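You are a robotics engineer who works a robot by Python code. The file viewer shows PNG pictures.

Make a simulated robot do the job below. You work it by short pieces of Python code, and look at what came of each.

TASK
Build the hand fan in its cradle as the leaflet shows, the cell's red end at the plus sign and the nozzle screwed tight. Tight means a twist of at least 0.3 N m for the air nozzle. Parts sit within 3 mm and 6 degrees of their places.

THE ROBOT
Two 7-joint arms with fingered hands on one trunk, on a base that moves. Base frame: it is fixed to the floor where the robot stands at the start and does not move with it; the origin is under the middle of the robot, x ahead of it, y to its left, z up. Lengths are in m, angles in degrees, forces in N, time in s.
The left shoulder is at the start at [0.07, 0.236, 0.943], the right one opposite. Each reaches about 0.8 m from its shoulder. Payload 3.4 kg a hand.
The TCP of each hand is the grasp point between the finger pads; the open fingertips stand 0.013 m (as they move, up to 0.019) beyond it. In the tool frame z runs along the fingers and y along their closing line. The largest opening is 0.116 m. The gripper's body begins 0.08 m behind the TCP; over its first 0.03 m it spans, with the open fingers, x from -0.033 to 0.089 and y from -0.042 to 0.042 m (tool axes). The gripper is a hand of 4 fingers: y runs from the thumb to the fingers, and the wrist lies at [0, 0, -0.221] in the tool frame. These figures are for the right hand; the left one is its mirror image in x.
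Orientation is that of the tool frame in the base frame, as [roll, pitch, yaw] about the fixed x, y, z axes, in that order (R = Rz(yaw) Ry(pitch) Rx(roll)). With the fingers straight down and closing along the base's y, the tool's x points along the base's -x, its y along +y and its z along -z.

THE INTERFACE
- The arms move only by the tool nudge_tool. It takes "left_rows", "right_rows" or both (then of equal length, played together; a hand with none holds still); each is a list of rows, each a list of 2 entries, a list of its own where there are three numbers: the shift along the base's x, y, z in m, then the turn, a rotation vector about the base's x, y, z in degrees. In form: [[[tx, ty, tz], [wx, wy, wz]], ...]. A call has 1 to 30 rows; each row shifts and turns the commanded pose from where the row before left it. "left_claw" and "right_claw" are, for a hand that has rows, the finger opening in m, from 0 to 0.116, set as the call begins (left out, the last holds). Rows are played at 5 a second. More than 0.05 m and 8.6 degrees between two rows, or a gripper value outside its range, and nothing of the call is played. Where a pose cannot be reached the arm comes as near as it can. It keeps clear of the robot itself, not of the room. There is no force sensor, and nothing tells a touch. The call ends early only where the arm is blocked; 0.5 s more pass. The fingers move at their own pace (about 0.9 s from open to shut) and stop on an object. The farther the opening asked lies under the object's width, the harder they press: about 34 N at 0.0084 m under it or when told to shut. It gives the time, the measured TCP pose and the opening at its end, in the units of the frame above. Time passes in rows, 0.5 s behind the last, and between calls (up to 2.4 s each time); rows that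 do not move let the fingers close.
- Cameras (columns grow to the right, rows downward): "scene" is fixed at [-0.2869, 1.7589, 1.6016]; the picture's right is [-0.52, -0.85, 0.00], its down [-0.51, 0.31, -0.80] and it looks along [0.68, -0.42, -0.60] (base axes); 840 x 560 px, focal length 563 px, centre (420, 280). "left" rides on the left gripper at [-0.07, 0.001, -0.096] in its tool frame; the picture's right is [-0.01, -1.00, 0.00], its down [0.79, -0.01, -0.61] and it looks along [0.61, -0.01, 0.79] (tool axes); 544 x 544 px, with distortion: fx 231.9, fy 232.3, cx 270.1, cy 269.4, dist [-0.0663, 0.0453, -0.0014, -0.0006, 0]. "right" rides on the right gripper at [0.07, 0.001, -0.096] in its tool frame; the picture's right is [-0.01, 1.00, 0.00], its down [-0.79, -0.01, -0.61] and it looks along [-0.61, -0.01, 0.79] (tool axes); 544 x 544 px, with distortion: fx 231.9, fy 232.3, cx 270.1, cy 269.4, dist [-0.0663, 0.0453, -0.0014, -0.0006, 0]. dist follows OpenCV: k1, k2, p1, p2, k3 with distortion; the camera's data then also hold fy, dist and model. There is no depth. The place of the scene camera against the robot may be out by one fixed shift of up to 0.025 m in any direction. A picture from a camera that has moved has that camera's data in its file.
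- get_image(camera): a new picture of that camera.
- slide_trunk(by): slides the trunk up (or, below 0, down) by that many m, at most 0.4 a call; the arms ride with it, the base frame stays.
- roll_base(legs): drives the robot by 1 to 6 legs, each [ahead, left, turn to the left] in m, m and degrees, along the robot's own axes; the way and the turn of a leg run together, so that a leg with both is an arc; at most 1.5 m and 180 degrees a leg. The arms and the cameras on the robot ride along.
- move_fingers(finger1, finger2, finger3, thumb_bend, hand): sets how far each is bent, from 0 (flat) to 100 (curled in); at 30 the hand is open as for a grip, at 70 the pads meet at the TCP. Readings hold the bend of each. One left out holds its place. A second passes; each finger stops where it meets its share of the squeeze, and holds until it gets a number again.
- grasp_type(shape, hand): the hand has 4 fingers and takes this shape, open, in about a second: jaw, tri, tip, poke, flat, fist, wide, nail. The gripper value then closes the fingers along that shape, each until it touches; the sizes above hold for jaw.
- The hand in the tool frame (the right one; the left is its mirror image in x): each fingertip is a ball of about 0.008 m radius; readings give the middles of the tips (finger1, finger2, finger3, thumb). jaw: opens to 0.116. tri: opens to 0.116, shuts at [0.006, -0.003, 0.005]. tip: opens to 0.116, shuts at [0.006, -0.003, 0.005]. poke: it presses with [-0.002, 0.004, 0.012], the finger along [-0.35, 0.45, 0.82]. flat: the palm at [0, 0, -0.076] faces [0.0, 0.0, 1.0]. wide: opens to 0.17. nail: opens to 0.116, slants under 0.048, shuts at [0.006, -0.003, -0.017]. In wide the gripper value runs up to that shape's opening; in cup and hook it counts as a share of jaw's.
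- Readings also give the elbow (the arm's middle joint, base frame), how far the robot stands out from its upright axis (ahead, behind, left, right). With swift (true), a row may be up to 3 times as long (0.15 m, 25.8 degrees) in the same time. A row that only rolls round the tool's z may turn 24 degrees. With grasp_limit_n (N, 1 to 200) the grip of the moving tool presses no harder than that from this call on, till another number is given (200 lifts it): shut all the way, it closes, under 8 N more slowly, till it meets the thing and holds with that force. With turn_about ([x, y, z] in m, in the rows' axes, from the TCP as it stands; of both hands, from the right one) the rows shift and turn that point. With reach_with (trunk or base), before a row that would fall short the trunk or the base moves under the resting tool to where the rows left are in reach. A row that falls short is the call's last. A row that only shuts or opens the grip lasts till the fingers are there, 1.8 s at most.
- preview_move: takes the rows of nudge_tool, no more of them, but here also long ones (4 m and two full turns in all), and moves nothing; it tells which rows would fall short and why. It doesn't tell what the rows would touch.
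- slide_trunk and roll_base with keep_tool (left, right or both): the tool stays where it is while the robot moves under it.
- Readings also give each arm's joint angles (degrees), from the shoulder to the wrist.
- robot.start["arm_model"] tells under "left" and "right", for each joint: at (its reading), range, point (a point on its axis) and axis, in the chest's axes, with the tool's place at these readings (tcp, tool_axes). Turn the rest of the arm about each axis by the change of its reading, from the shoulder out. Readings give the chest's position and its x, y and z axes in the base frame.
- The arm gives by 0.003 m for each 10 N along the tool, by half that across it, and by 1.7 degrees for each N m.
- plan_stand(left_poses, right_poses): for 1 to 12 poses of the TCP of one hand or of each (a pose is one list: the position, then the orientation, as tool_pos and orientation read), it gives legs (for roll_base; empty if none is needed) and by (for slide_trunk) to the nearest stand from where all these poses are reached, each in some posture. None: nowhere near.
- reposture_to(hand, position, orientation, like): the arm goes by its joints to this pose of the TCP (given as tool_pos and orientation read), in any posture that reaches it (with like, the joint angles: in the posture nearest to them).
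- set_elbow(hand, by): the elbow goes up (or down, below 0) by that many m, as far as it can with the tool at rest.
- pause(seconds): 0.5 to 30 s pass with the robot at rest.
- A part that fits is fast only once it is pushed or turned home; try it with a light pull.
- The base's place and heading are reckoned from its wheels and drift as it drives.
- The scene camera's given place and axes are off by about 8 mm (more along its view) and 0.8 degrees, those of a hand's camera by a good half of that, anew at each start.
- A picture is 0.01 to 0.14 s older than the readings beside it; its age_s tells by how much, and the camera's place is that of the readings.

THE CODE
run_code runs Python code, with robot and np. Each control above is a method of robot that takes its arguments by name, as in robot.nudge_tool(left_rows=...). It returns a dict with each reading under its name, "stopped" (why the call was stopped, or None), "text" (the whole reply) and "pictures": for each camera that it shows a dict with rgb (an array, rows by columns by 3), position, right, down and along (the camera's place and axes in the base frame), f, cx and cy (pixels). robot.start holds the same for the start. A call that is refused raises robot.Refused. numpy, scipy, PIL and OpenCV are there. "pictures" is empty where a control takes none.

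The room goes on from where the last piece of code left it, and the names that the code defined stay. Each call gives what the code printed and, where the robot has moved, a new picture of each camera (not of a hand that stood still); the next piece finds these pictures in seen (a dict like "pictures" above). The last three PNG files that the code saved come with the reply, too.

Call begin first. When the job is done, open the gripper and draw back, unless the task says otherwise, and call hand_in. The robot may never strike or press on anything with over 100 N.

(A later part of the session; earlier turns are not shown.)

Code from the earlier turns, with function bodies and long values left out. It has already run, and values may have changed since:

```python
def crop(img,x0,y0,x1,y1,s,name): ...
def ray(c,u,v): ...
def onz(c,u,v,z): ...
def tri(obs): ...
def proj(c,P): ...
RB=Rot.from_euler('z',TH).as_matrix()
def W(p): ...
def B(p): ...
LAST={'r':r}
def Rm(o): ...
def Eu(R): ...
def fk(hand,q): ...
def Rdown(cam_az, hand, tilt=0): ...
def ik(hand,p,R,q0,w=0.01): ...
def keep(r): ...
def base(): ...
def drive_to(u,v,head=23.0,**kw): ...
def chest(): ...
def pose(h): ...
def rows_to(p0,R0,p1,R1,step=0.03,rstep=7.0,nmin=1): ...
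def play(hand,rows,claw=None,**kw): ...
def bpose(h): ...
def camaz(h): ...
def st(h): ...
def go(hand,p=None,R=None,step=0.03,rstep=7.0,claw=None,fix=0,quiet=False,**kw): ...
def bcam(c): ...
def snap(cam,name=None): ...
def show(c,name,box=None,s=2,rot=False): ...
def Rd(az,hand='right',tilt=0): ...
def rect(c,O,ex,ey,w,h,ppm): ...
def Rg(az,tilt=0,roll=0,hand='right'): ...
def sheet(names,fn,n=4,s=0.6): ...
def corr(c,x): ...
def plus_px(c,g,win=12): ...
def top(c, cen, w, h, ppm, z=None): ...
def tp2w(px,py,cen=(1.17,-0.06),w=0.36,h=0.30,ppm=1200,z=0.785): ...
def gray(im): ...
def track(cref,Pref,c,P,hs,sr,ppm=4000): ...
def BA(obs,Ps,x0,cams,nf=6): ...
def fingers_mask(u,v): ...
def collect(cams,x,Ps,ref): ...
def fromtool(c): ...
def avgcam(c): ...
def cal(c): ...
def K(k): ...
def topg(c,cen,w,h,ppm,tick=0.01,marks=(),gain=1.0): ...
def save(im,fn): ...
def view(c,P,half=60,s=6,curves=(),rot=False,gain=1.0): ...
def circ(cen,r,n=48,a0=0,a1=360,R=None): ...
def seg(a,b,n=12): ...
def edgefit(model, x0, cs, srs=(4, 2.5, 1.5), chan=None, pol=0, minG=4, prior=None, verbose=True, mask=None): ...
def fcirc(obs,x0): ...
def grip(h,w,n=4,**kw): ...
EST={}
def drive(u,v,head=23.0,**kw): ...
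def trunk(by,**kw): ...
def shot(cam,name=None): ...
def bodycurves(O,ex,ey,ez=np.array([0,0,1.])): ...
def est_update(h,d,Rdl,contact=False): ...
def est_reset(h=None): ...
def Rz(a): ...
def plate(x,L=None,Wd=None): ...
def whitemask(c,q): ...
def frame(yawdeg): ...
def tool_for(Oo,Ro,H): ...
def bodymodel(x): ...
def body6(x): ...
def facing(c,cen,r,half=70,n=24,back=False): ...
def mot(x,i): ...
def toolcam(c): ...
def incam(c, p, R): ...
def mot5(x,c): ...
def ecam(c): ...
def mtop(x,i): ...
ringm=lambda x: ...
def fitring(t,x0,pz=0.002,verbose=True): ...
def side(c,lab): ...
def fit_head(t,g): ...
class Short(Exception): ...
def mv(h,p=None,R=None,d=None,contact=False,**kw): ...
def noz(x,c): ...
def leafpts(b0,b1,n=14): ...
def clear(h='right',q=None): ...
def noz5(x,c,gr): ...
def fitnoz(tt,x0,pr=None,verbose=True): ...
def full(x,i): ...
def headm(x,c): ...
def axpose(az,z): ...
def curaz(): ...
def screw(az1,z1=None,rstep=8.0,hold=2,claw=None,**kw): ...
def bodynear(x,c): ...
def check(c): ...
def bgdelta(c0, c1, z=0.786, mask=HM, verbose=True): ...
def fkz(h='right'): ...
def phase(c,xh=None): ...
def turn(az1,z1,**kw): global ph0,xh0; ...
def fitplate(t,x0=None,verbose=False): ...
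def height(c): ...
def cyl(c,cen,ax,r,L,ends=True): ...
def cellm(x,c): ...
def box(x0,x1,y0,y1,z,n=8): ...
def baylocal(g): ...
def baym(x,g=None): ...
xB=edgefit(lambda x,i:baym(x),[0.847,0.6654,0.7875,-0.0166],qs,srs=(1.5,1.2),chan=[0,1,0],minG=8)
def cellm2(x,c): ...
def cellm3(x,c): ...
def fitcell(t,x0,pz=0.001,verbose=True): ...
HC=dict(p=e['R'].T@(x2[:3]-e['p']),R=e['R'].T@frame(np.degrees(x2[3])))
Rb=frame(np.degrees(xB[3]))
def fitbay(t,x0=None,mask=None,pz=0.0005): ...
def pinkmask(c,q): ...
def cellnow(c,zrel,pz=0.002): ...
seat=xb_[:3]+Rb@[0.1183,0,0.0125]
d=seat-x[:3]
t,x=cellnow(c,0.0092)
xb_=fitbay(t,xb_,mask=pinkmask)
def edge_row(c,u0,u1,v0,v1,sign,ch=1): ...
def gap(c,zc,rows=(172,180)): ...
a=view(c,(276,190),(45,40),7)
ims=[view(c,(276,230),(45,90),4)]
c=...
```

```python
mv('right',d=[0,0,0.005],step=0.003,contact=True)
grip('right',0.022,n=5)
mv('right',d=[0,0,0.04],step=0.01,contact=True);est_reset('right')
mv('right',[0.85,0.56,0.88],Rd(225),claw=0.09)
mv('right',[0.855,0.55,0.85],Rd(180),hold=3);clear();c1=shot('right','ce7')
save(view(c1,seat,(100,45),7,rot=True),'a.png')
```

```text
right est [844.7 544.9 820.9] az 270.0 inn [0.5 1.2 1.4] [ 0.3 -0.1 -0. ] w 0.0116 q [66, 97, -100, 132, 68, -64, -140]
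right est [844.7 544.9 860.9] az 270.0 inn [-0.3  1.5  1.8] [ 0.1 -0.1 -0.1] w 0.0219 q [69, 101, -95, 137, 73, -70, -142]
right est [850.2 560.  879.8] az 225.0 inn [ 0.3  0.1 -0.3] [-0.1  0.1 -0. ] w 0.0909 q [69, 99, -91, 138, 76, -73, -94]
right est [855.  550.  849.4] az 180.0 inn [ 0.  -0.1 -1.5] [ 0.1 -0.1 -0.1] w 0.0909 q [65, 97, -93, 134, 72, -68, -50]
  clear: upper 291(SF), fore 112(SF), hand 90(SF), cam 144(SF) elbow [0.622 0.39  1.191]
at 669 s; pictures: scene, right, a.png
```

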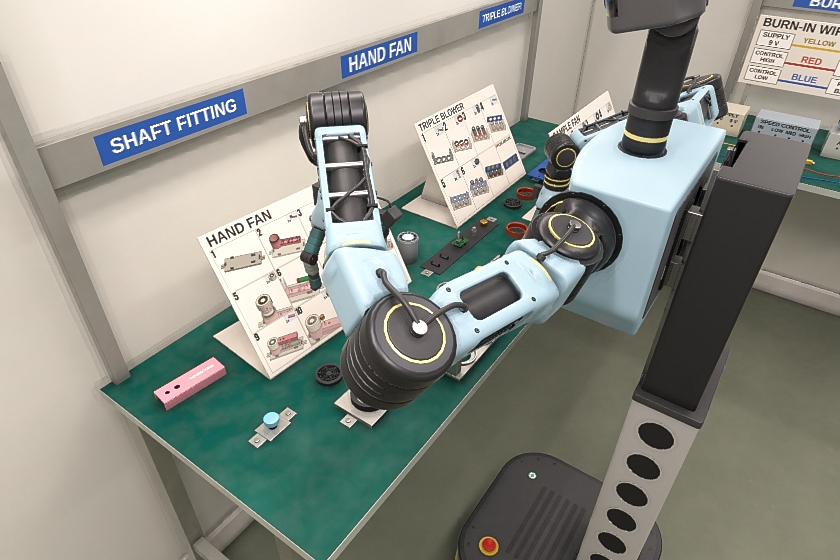

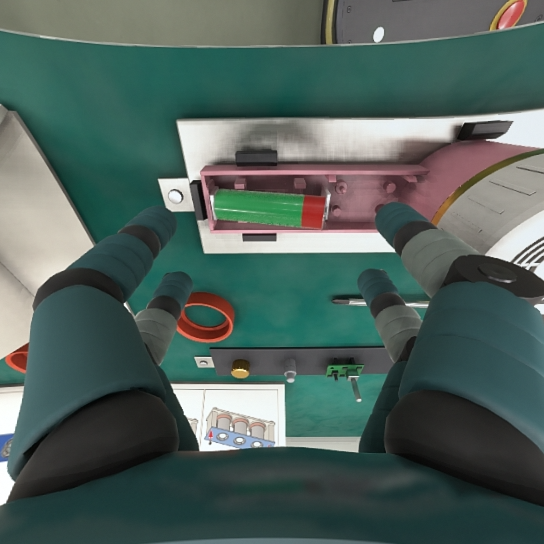

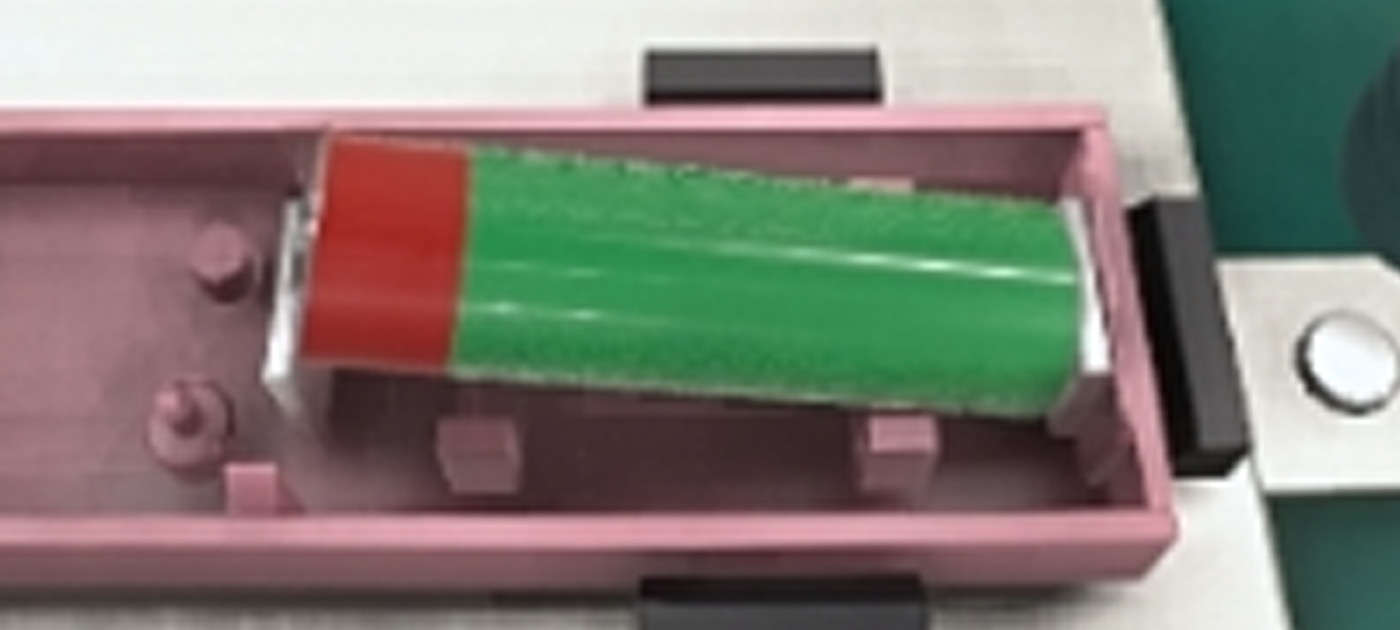

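```python
mv('right',[0.86,0.56,0.89],Rd(150))
mv('right',[0.845,0.545,0.875],Rd(90),hold=3);c2=shot('right','ce8')
cs=[c1,c2]
g=np.r_[seat[:2]+[0,0.0],0.807,xB[3],0.22]
xs=edgefit(lambda x,i:cellm2(x,cs[i]),g,cs,srs=(5,3,2,1.5),minG=8);print(np.degrees(np.arctan(xs[4])))
xq=edgefit(lambda x,i:baym(x),xB,cs,srs=(2,1.2),chan=[0,1,0],minG=8,mask=pinkmask)
print(frame(np.degrees(xq[3])).T@(xs[:3]-xq[:3]))
save(np.hstack([view(c1,seat,(75,45),5,cellm2(xs,c1)),view(c2,seat+[0,0.02,0.01],(45,45),5,cellm2(xs,c2))]),'a.png')
save(view(c2,seat+[0,0.033,0.01],(30,25),16),'b.png')
```

```text
right est [860.  559.7 889.5] az 150.1 inn [ 0.1 -0.8 -1.5] [-0.   0.1  0.3] w 0.0909 q [68, 98, -88, 137, 78, -75, -20]
right est [845.2 544.6 874.9] az 90.0 inn [ 0.5 -1.1 -0.4] [-0.3  0.  -0.1] w 0.0909 q [69, 102, -91, 138, 76, -72, 38]
fit [ 0.8444  0.5472  0.8087 -0.0177  0.2241] n 121 mad 0.33
12.631099781434537
fit [ 0.8464  0.6655  0.7887 -0.0161] n 222 mad 0.18
[ 0.1184 -0.0001  0.02  ]
at 673 s; pictures: scene, right, a.png, b.png
```

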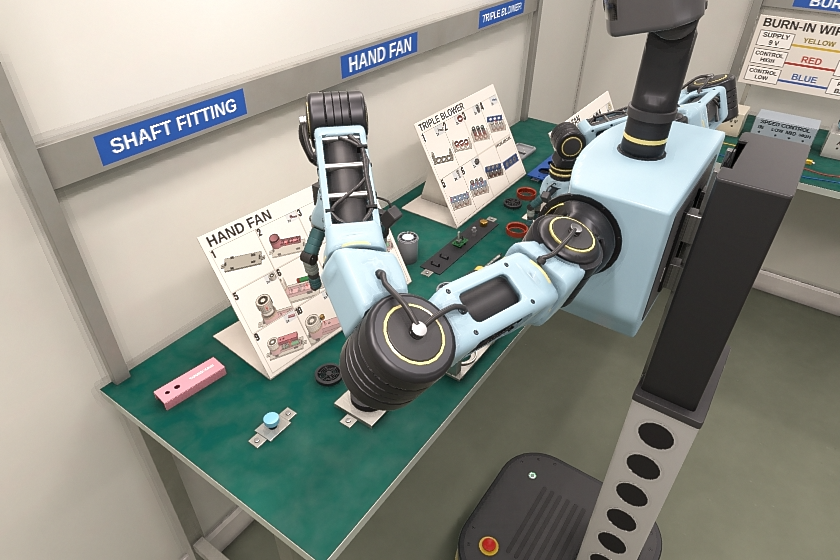

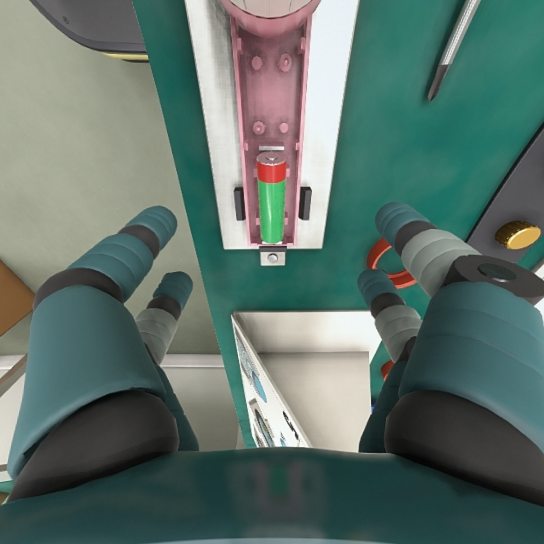

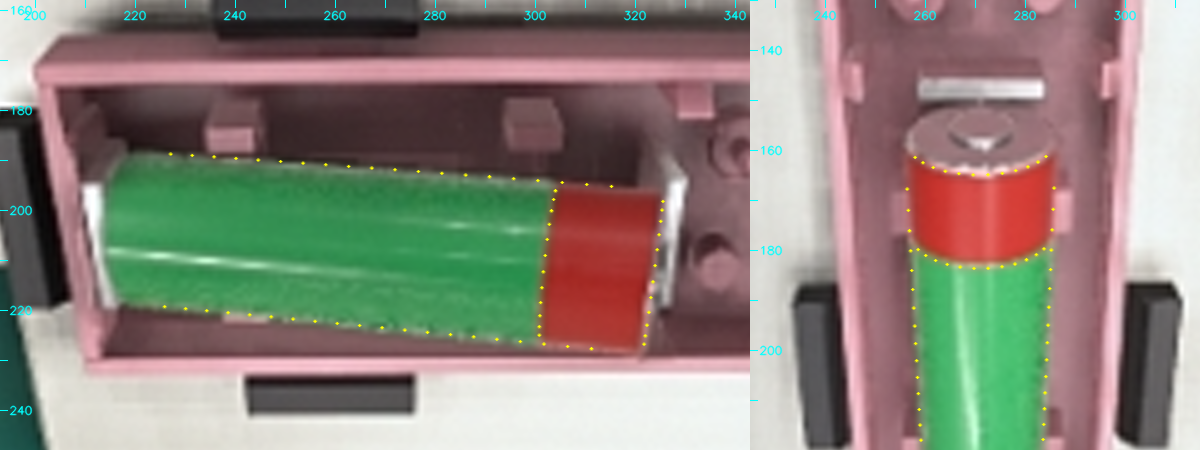

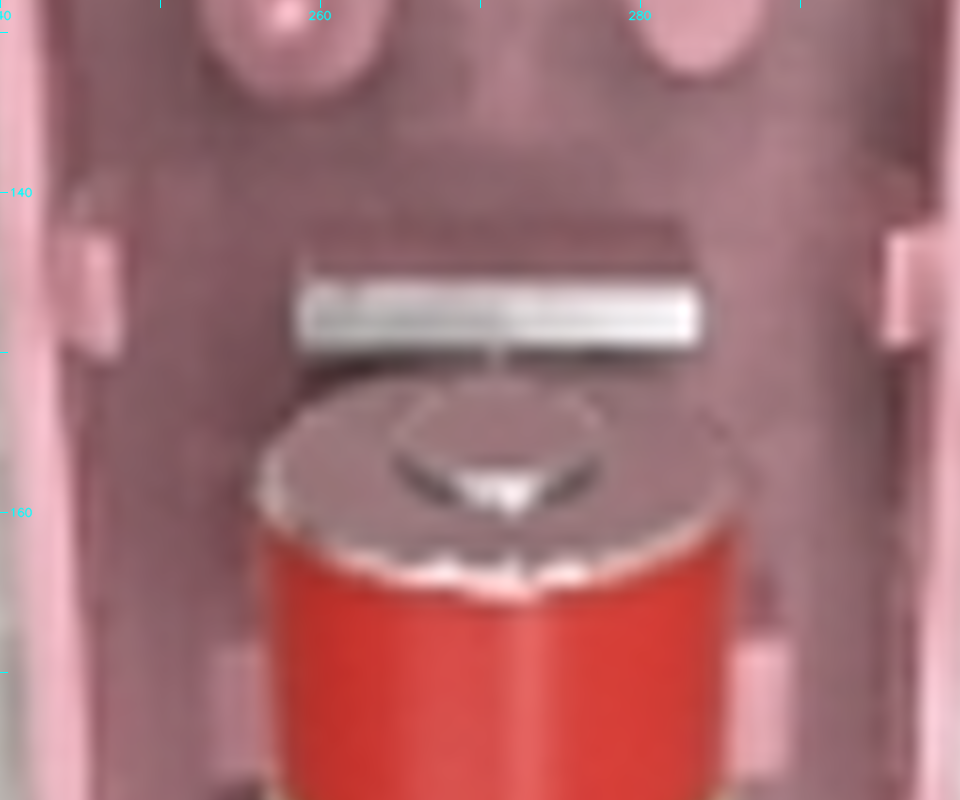

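```python
mv('right',[0.86,0.56,0.89],Rd(180))
mv('right',[0.8447,0.5606,0.865],Rd(269),claw=0.0,grasp_limit_n=8,hold=3);print(LAST['r']['right_fingertips'])
mv('right',[0.8447,0.5606,0.842],step=0.008,hold=3);c=shot('right');t=ecam(c);xq_=fitbay(t,xq,mask=pinkmask)
off=xq_[:3]-xq[:3];print(off)
ims=[view(c,(276,225),(45,95),4)]
mv('right',np.array([0.8447,0.5606,0.8355])+off*[1,1,0],step=0.003,hold=2,contact=True);c=shot('right');ims.append(view(c,(276,225),(45,95),4))
for k in range(2):
    cp_=c;mv('right',d=[0,-0.0015,-0.0018],step=0.0012,hold=2,contact=True);c=shot('right');bgdelta(cp_,c);ims.append(view(c,(276,225),(45,95),4))
save(np.hstack(ims),'a.png')
```

```text
right est [860.6 559.2 890.3] az 180.1 inn [ 1.3 -1.8  0.6] [-0.2  0.2  0.1] w 0.0909 q [64, 98, -83, 137, 79, -76, -50]
right est [844.6 560.9 864.9] az 268.9 inn [-0.3  0.6 -0.2] [ 0.1  0.1 -0.2] w 0.0005 q [56, 100, -81, 139, 74, -69, -137]
[[0.0191, 0.0098, 0.0055], [-0.0191, 0.0077, 0.0056], [-0.0183, -0.0089, 0.0047], [0.0184, -0.0059, 0.0045]]
right est [844.3 560.7 842.2] az 268.9 inn [-1.2  0.3  0.5] [ 0.   0.1 -0.1] w 0.0005 q [54, 97, -85, 136, 69, -66, -135]
fit [ 0.8472  0.666   0.7887 -0.0169] n 51 mad 0.18
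[ 0.0008  0.0005 -0.    ]
right est [845.5 561.1 835.5] az 268.9 inn [0.5 0.  0.3] [ 0.   0.1 -0.1] w 0.0005 q [53, 96, -86, 135, 68, -65, -135]
right est [845.5 559.6 833.7] az 268.9 inn [-0.2  0.6  0.8] [ 0.1  0.1 -0.1] w 0.0005 q [53, 96, -86, 135, 69, -65, -135]
  bg: d(mm) [-0.4   1.34  1.14] dyaw 0.04 n 46 mad 0.11
right est [845.5 558.1 831.9] az 268.9 inn [-0.4  1.3  3.4] [ 0.2 -0.1  0. ] w 0.0005 q [53, 96, -86, 134, 69, -64, -136]
  bg: d(mm) [-0.01  0.79  1.11] dyaw 0.00 n 46 mad 0.15
at 684 s; pictures: scene, right, a.png
```

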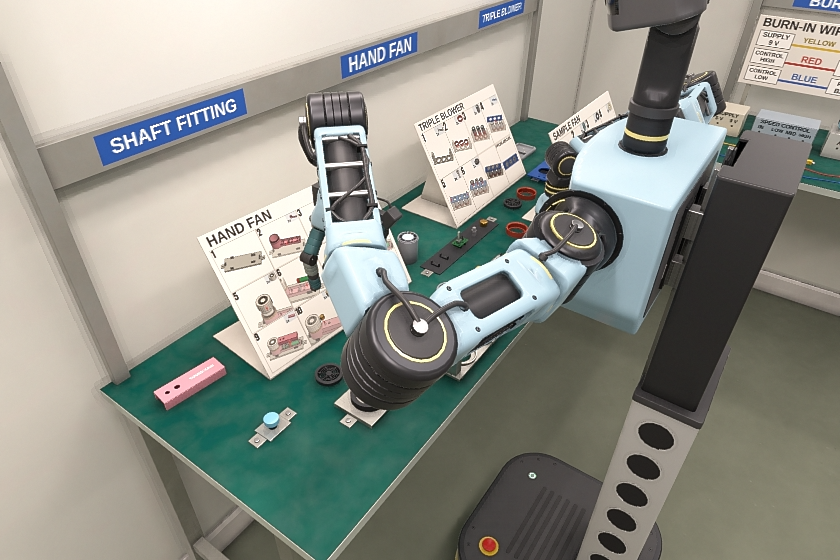

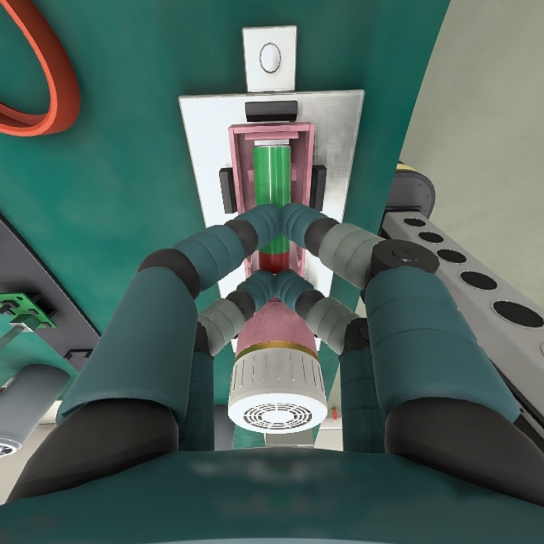

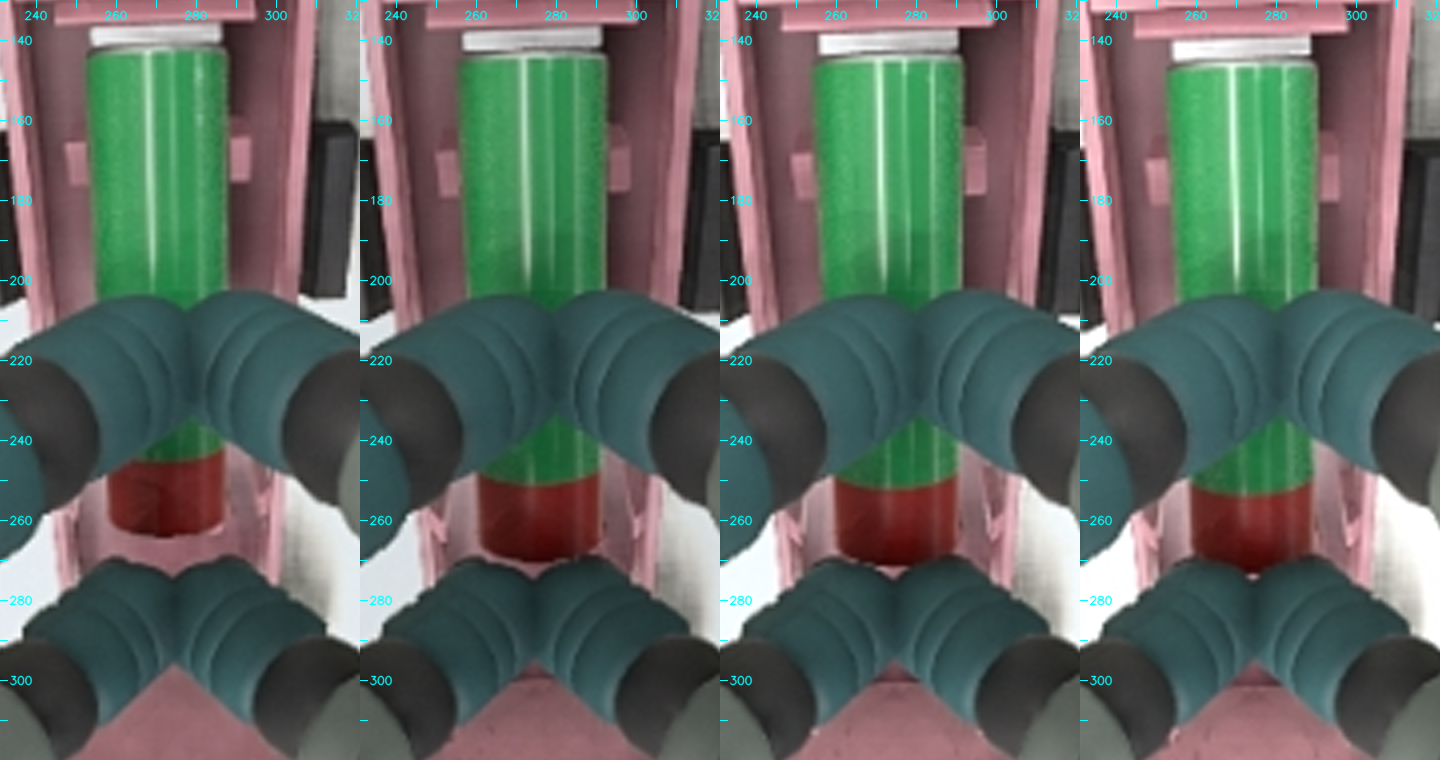

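```python
mv('right',d=[0,0.003,0.008],step=0.004,contact=True)
mv('right',d=[0,0,0.025],step=0.01,claw=0.03,hold=3,contact=True);est_reset('right');c0_=shot('right','ce9')
mv('right',[0.85,0.56,0.88],Rd(225),claw=0.08)
mv('right',[0.855,0.55,0.85],Rd(180),hold=3);c1=shot('right','ce10')
cs=[c0_,c1]
xs2=edgefit(lambda x,i:cellm2(x,cs[i]),xs,cs,srs=(4,3,2,1.5),minG=8);print(np.degrees(np.arctan(xs2[4])))
xq=edgefit(lambda x,i:baym(x),xB,cs,srs=(2,1.2),chan=[0,1,0],minG=8,mask=pinkmask)
print(frame(np.degrees(xq[3])).T@(xs2[:3]-xq[:3]))
save(view(c1,seat,(100,45),7,rot=True),'a.png')
```

```text
right est [845.5 561.1 839.9] az 268.9 inn [-1.2 -0.8 -0.2] [ 0.   0.  -0.1] w 0.0005 q [53, 96, -85, 135, 69, -66, -135]
right est [845.5 561.1 864.9] az 268.9 inn [-1.1 -1.7  0.9] [ 0.   0.  -0.1] w 0.0302 q [55, 99, -82, 138, 73, -69, -136]
right est [849.7 560.6 880.1] az 225.2 inn [-0.5  1.2  0.2] [0.1 0.1 0.4] w 0.0798 q [56, 99, -79, 138, 76, -71, -94]
right est [855.8 550.1 850.5] az 180.0 inn [2.1 0.1 1.3] [0.1 0.4 0.1] w 0.0798 q [52, 96, -81, 133, 73, -67, -50]
fit [ 0.8461  0.5461  0.8071 -0.0171  0.2024] n 121 mad 0.22
11.442493461639332
fit [ 0.8474  0.6647  0.7877 -0.0109] n 199 mad 0.28
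[0.1186 0.     0.0194]
at 690 s; pictures: scene, right, a.png
```

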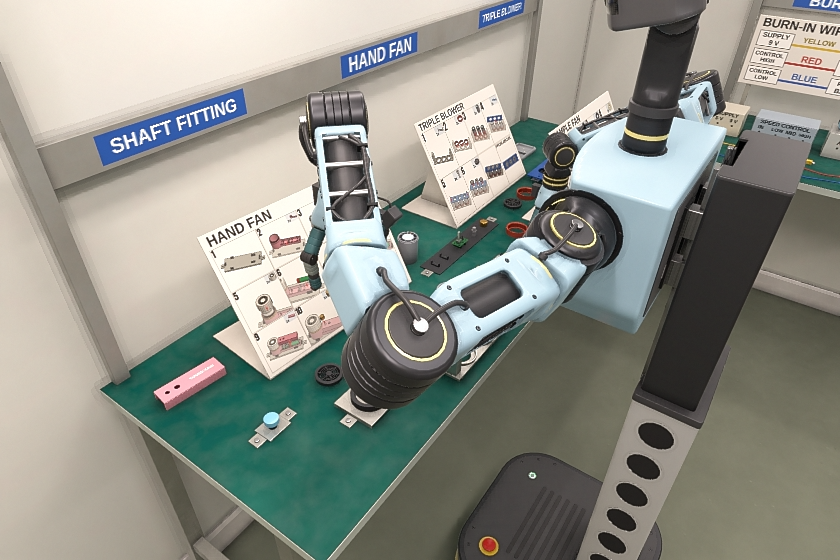

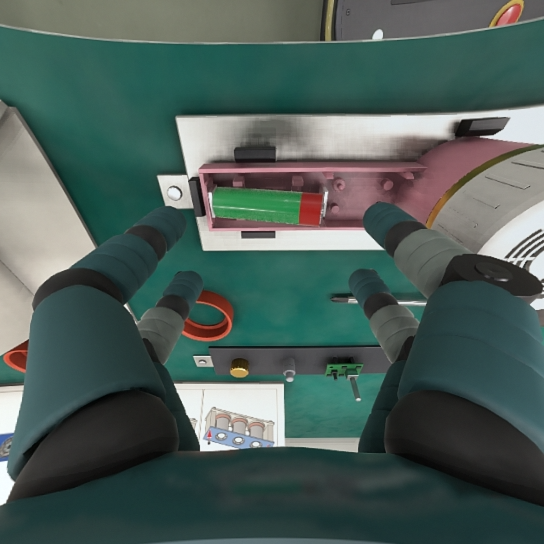

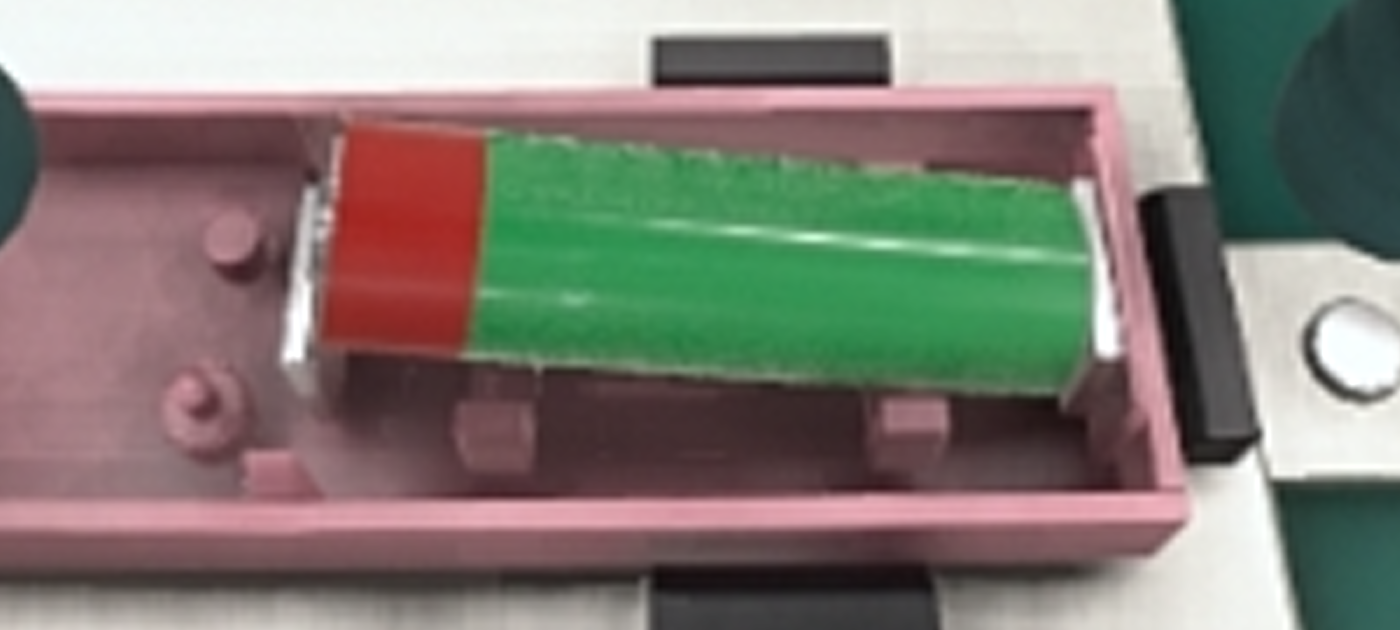

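```python
import inspect
c=shot('right','r0')
save(view(c,np.array([0.847,0.55,0.80]),110,4),'a.png')
st('right')
```

```text
right B [0.8571 0.5501 0.8513] az 180.1 z [-0.007  0.002 -1.   ] w 0.0798 q [52.5, 96.3, -80.9, 133.2, 73.0, -67.3, -49.7] t 690.1
at 690 s; pictures: a.png
```

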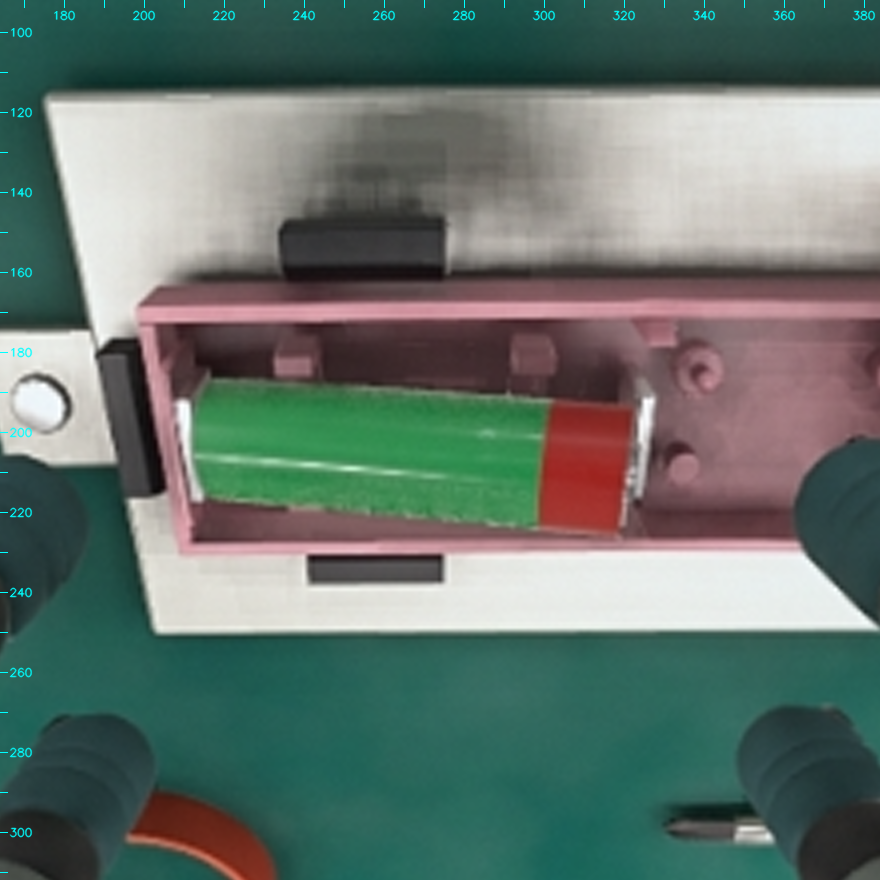

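```python
est_reset('right')
mv('right',np.array([0.850,0.555,0.875]),Rd(180))
mv('right',np.array([0.8463,0.5727,0.875]),Rd(269.2),claw=0.032)
st('right');print(clear())
print(LAST['r']['right_elbow'])
mv('right',np.array([0.8463,0.5727,0.845]),Rd(269.2),hold=3)
c=shot('right','r1');print(c['tips']);t=ecam(c)
st('right');print(clear())
save(view(t,np.array([0.847,0.56,0.80]),110,4,curves=cellm3(xs2,t)+baym(xq)),'a.png')
```

```text
right est [850.1 555.9 874.9] az 180.0 inn [ 0.2  1.7 -0.1] [ 0.  -0.3  0.1] w 0.0798 q [54, 99, -78, 138, 75, -70, -49]
right est [845.9 573.2 874.5] az 269.1 inn [-0.7  1.  -1. ] [ 0.5 -0.1 -0.1] w 0.0314 q [51, 98, -75, 140, 75, -70, -134]
right B [0.8456 0.5737 0.874 ] az 269.1 z [ 0.002  0.009 -1.   ] w 0.0314 q [50.9, 98.3, -75.4, 139.9, 74.6, -70.0, -134.5] t 693.8
  clear: upper 295(SF), fore 143(SF), hand 118(SF), cam 76(SF) elbow [0.624 0.39  1.203]
None
[0.4182, 0.6073, 1.2047]
right est [846.1 572.9 844.6] az 269.2 inn [-0.5  0.7 -1.2] [-0.2  0.  -0.1] w 0.0314 q [48, 95, -78, 137, 69, -68, -132]
[[ 0.0181  0.0242  0.0058]
 [-0.0182  0.0237  0.0054]
 [-0.0188 -0.0226  0.0053]
 [ 0.0183 -0.0239  0.0058]]
right B [0.8458 0.5734 0.8438] az 269.1 z [-0.    -0.003 -1.   ] w 0.0314 q [47.5, 94.6, -78.0, 136.9, 68.8, -67.5, -132.4] t 695.0
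  clear: upper 278(SF), fore 134(SF), hand 115(SF), cam 69(SF) elbow [0.637 0.39  1.19 ]
None
at 695 s; pictures: scene, right, a.png
```

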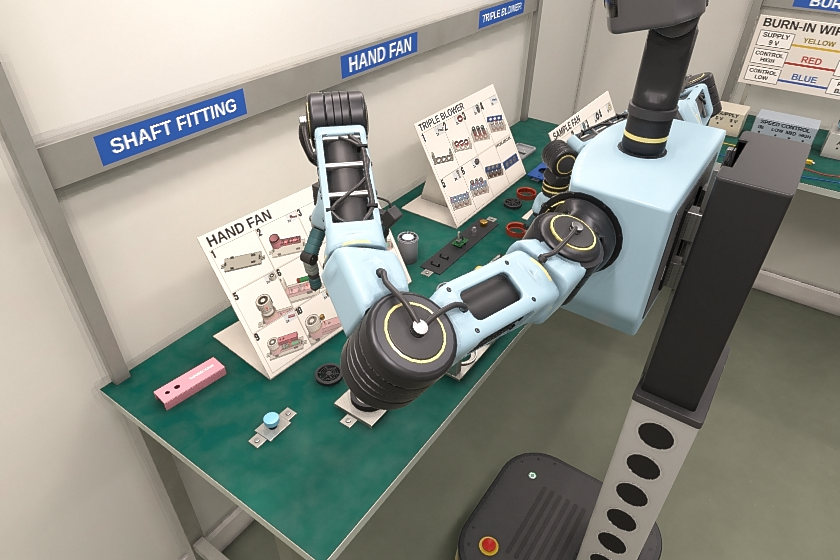

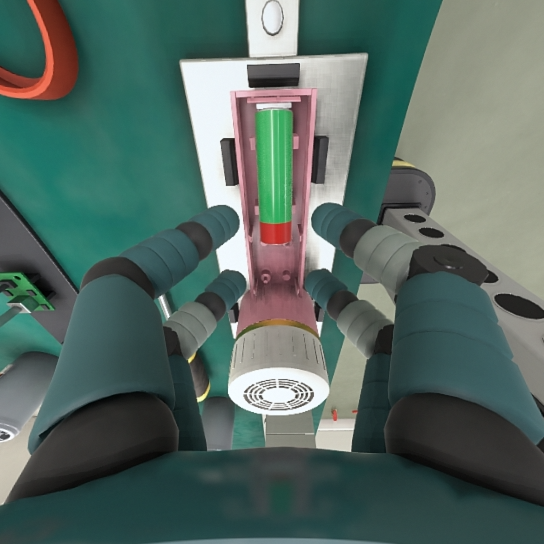

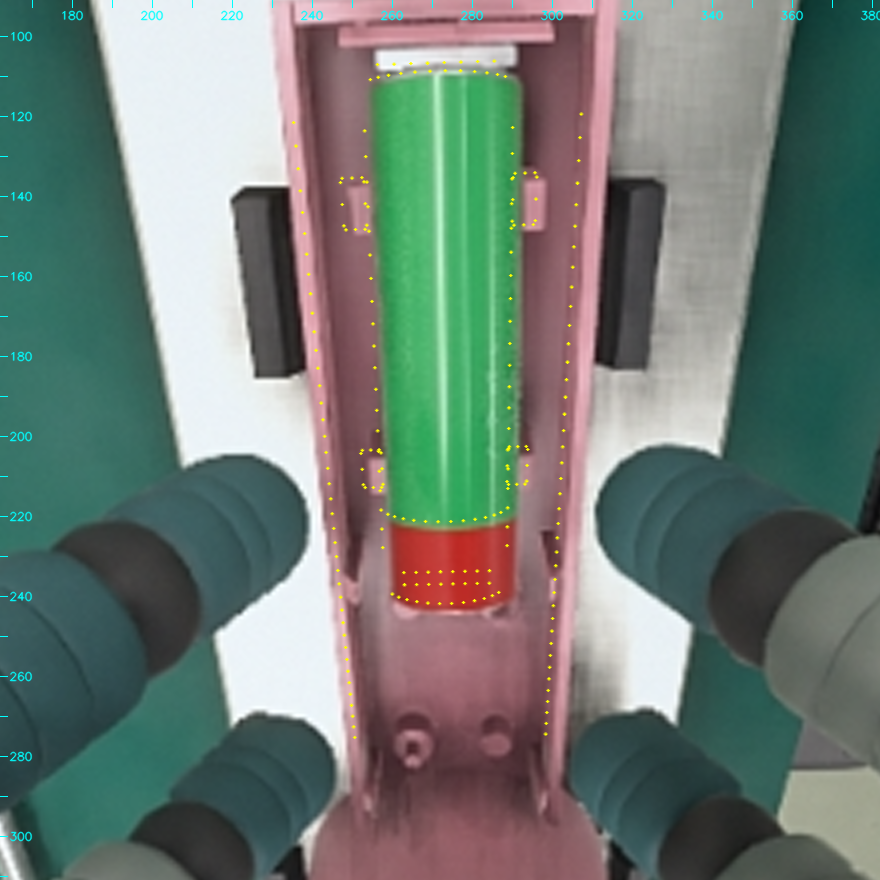

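```python
xb1=fitbay(t,xq,mask=pinkmask)
x1=edgefit(lambda x,i:cellm3(x,t),xs2,[t],srs=(3,2,1.5),minG=8,prior=lambda x:np.array([(x[2]-xs2[2])/0.0005,(x[4]-0.2)/0.02]))
Rb=frame(np.degrees(xb1[3]));print('cell in body',Rb.T@(x1[:3]-xb1[:3])*1000)
pt=xb1[:3]+Rb@np.array([0.111-0.0182,0,0.0137+0.008+0.0056+0.004]);print(pt)
azb=270+np.degrees(xb1[3]);print(azb)
mv('right',pt,Rd(azb),step=0.012,hold=3)
c=shot('right','r2');t=ecam(c)
xb2=fitbay(t,xb1,mask=pinkmask)
x2=edgefit(lambda x,i:cellm3(x,t),x1,[t],srs=(3,2,1.5),minG=8,prior=lambda x:np.array([(x[2]-xs2[2])/0.0005,(x[4]-0.2)/0.02]))
save(view(t,np.array([0.847,0.56,0.80]),130,3,curves=cellm3(x2,t)+baym(xb2)),'a.png')
```

```text
fit [ 0.8463  0.6652  0.7899 -0.0105] n 96 mad 0.13
fit [ 0.845   0.5454  0.8107 -0.0158  0.1958] n 77 mad 0.27
cell in body [119.7977  -0.0991  20.802 ]
[0.8454 0.5724 0.8212]
269.40070652401243
right est [844.9 572.  821.3] az 269.4 inn [-1.7 -1.6  0.3] [-0.2  0.   0.2] w 0.0314 q [45, 93, -80, 134, 65, -65, -132]
fit [ 0.8475  0.6657  0.7886 -0.0164] n 80 mad 0.21
fit [ 0.8454  0.5457  0.8095 -0.0205  0.2015] n 76 mad 0.27
at 696 s; pictures: scene, right, a.png
```

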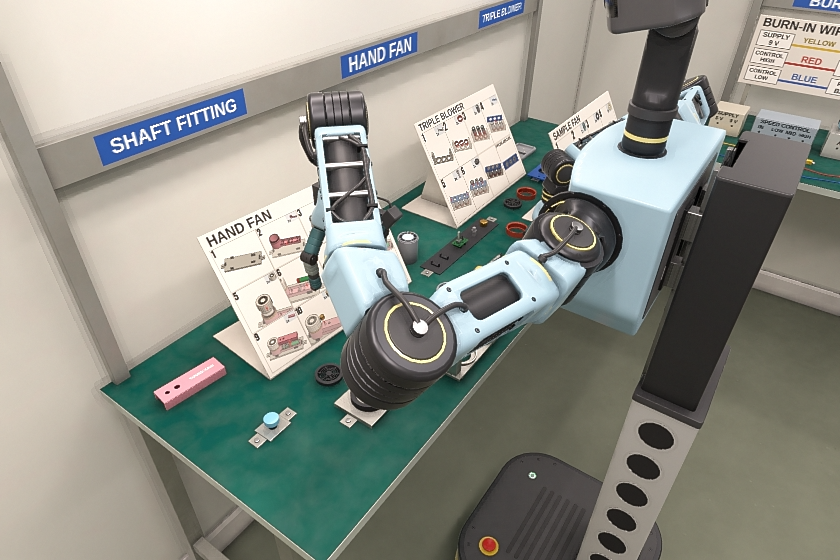

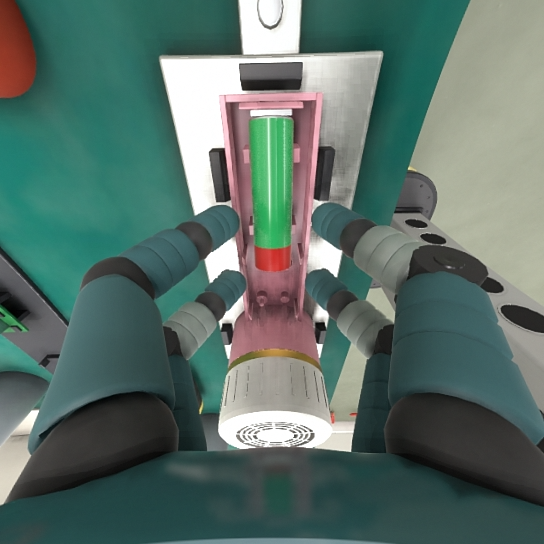

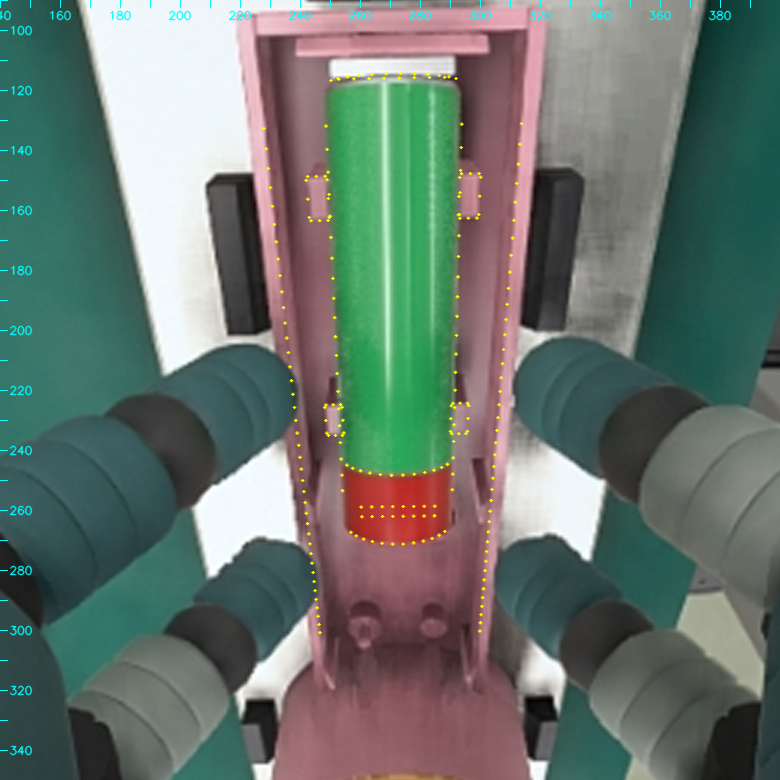

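```python
mv('right',d=[0.0008,0,-0.0045],hold=1)
r=grip('right',0.006,5,grasp_limit_n=12)
c=shot('right','r3');t=ecam(c);print(c['tips'],r['right_gripper_width'])
xb3=fitbay(t,xb2,mask=pinkmask)
x3=edgefit(lambda x,i:cellm3(x,t),x2,[t],srs=(3,2,1.5),minG=8,prior=lambda x:np.array([(x[2]-x2[2])/0.0005,(x[4]-0.2)/0.02]))
save(view(t,np.array([0.847,0.56,0.80]),130,3,curves=cellm3(x3,t)+baym(xb3)),'a.png')
print(c['ep'])
```

```text
right est [845.7 571.8 816.8] az 269.4 inn [-0.  -0.8 -0.2] [-0.2  0.   0.2] w 0.0314 q [45, 92, -80, 134, 65, -65, -132]
[[ 0.0198  0.0141  0.0048]
 [-0.0194  0.0072  0.002 ]
 [-0.0189 -0.006   0.0021]
 [ 0.0177 -0.0142  0.0041]] 0.0132
fit [ 0.8473  0.6653  0.7886 -0.0208] n 47 mad 0.19
fit [ 0.8447  0.5456  0.8096 -0.0132  0.2232] n 68 mad 0.20
[0.8457 0.5718 0.8168]
at 698 s; pictures: scene, right, a.png
```

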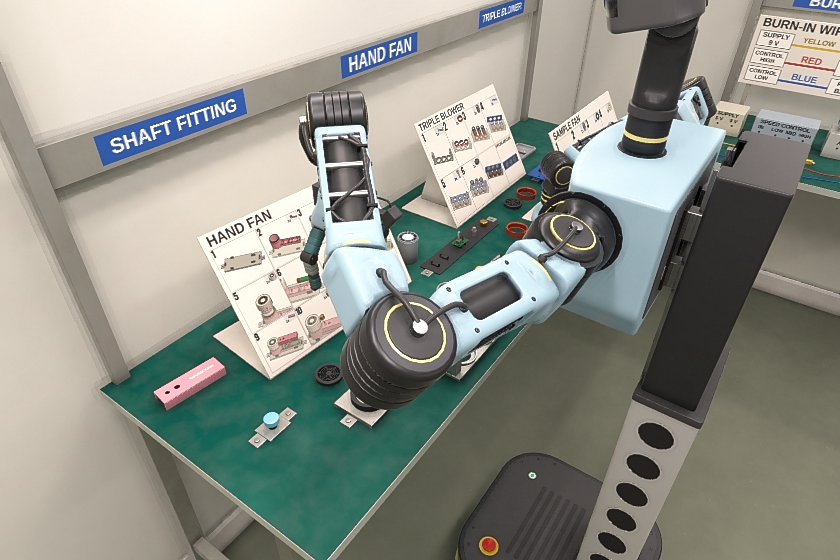

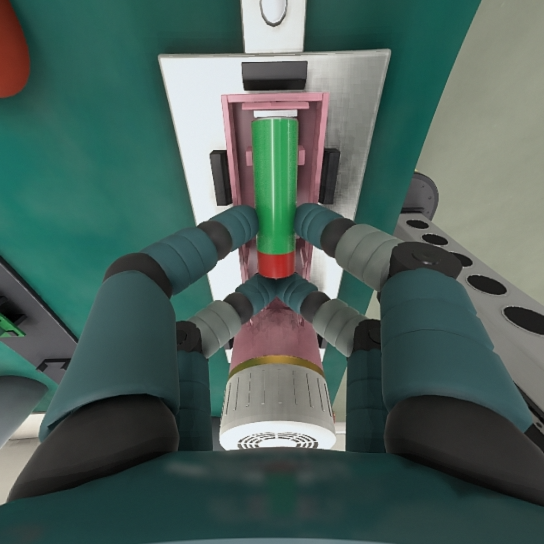

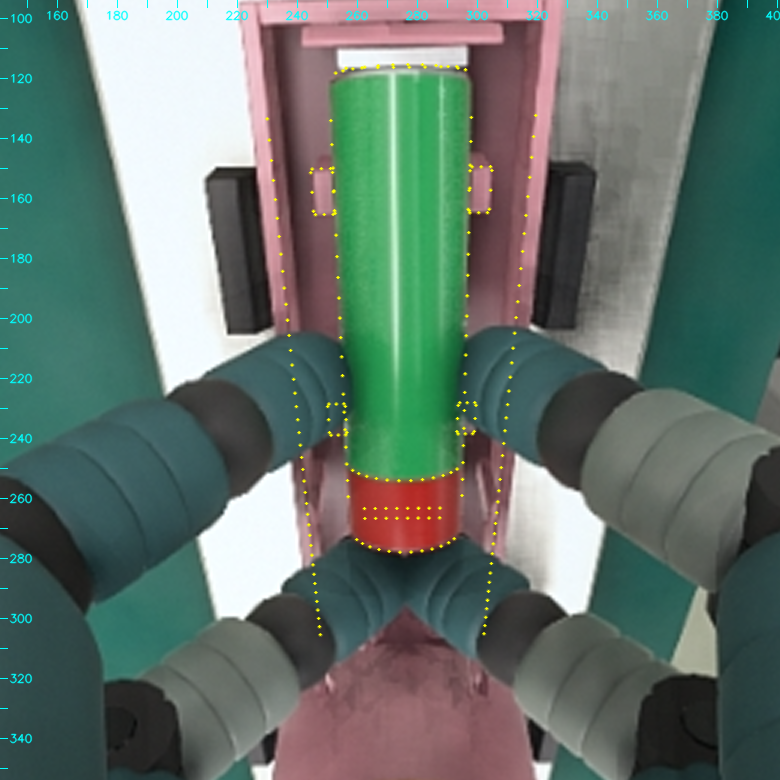

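```python
print([ (k,v) for k,v in LAST['r'].items() if 'right' in k and ('bend' in k or 'finger' in k)])
r=robot.move_fingers(finger2=52,finger3=52,hand='right');keep(r)
print([ (k,v) for k,v in r.items() if 'right' in k and ('bend' in k or 'finger' in k)],r['right_gripper_width'])
from scipy.spatial.transform import Rotation as Rot_
def rotu(deg): return Rot_.from_rotvec(np.radians([deg,0,0])).as_matrix()
E=np.array([0.846,0.5808,0.8057]);p0=EST['right']['p'].copy();R0=EST['right']['R'].copy()
p1=E+rotu(-9)@(p0-E)+[0,0,0.001];R1=rotu(-9)@R0
rows=rows_to(W(p0),RB@R0,W(p1),RB@R1,0.003,2.0)
print(robot.preview_move(right_rows=rows)['text'])
```

```text
[('right_bend', [65.0, 71.0, 72.0, 65.0]), ('right_fingertips', [[0.0198, 0.0141, 0.0048], [-0.0194, 0.0072, 0.002], [-0.0189, -0.006, 0.0021], [0.0177, -0.0142, 0.0041]])]
[('right_bend', [65.0, 63.0, 64.0, 66.0]), ('right_fingertips', [[0.0198, 0.0141, 0.0048], [-0.0186, 0.0179, 0.0051], [-0.019, -0.0167, 0.004], [0.0179, -0.0142, 0.0046]])] 0.0148
every row is in reach
right fingertips at the last pose, as now bent (base frame): [[0.549, 0.835, 0.817], [0.532, 0.868, 0.811], [0.564, 0.882, 0.812], [0.575, 0.847, 0.817]]
at 699 s; pictures: scene
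```

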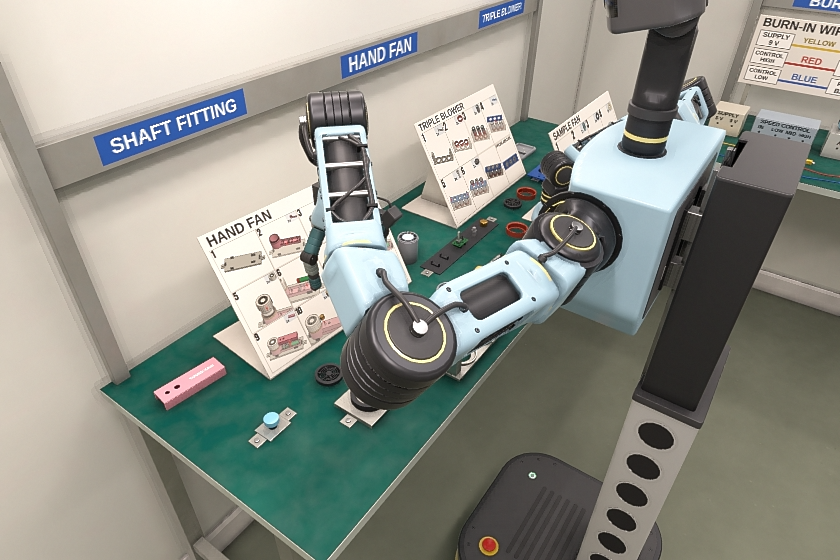

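```python
r=robot.pause(0.5);keep(r)
print(r['right_bend'],r['right_fingertips'],r['right_gripper_width'])
c=shot('right','r4');t=ecam(c)
save(view(t,np.array([0.847,0.56,0.80]),130,3,curves=cellm3(x3,t)),'a.png')
```

```text
Traceback (most recent call last):
  File "code98", line 1, in <module>
    r=robot.pause(0.5);keep(r)
TypeError: Robot.__getattr__.<locals>.call() takes 0 positional arguments but 1 was given
at 699 s; pictures: none, as the robot has not moved
```

```python
r=robot.pause(seconds=0.5);keep(r)
print(r['right_bend'],r['right_fingertips'],r['right_gripper_width'])
c=shot('right','r4');t=ecam(c)
save(view(t,np.array([0.847,0.56,0.80]),130,3,curves=cellm3(x3,t)),'a.png')
```

```text
[65.0, 62.0, 62.0, 66.0] [[0.0198, 0.0141, 0.0048], [-0.0187, 0.0198, 0.0056], [-0.0192, -0.02, 0.0052], [0.0179, -0.0142, 0.0046]] 0.0148
at 700 s; pictures: scene, a.png
```

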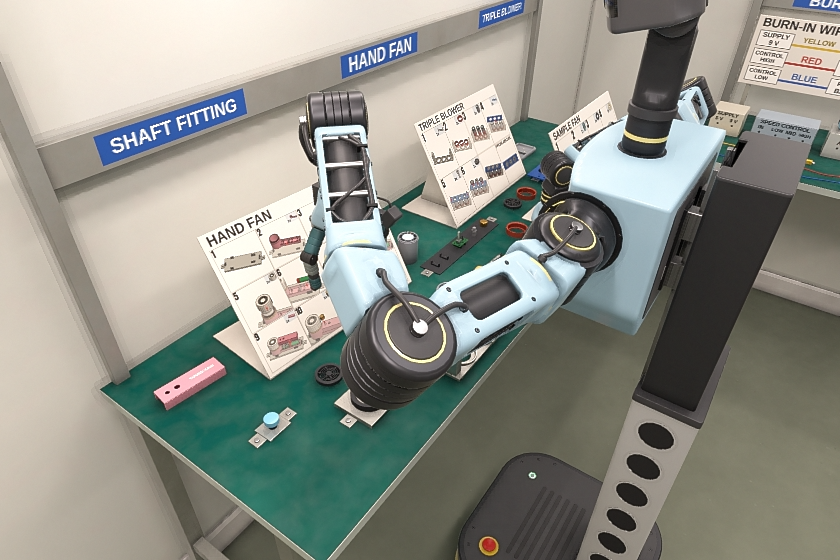

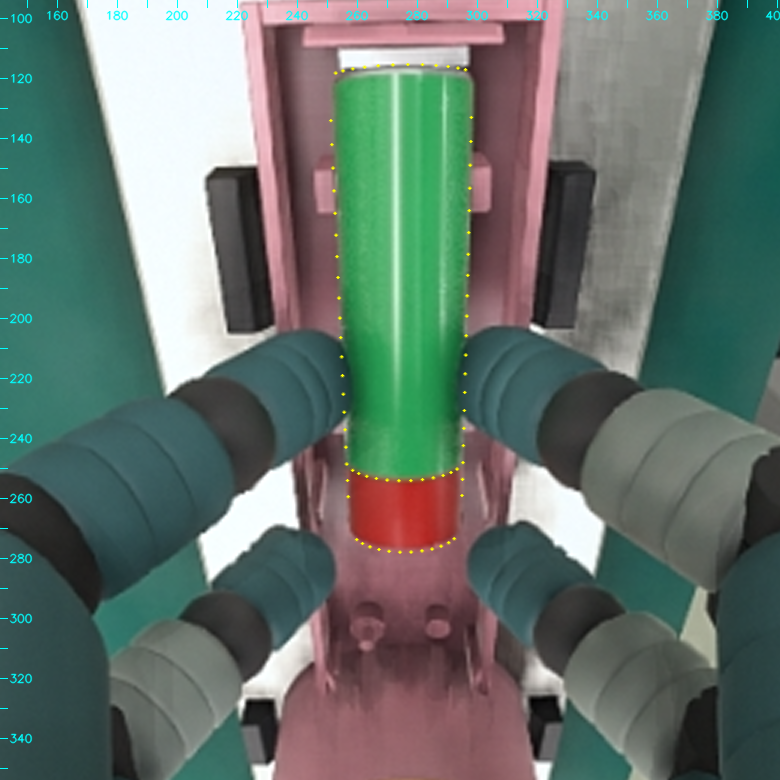

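```python
r=robot.move_fingers(finger2=45,finger3=45,hand='right');keep(r)
print(r['right_bend'],r['right_fingertips'],r['right_gripper_width'])
r=robot.pause(seconds=1.0);keep(r)
print(r['right_bend'],r['right_fingertips'],r['right_gripper_width'])
```

```text
[65.0, 52.0, 51.0, 66.0] [[0.0198, 0.0141, 0.0048], [-0.0189, 0.0348, 0.0062], [-0.0192, -0.0363, 0.0062], [0.0179, -0.0142, 0.0046]] 0.0148
[65.0, 51.0, 50.0, 66.0] [[0.0198, 0.0141, 0.0048], [-0.0191, 0.0348, 0.0058], [-0.0192, -0.0363, 0.0062], [0.0179, -0.0142, 0.0046]] 0.0148
at 702 s; pictures: scene
```

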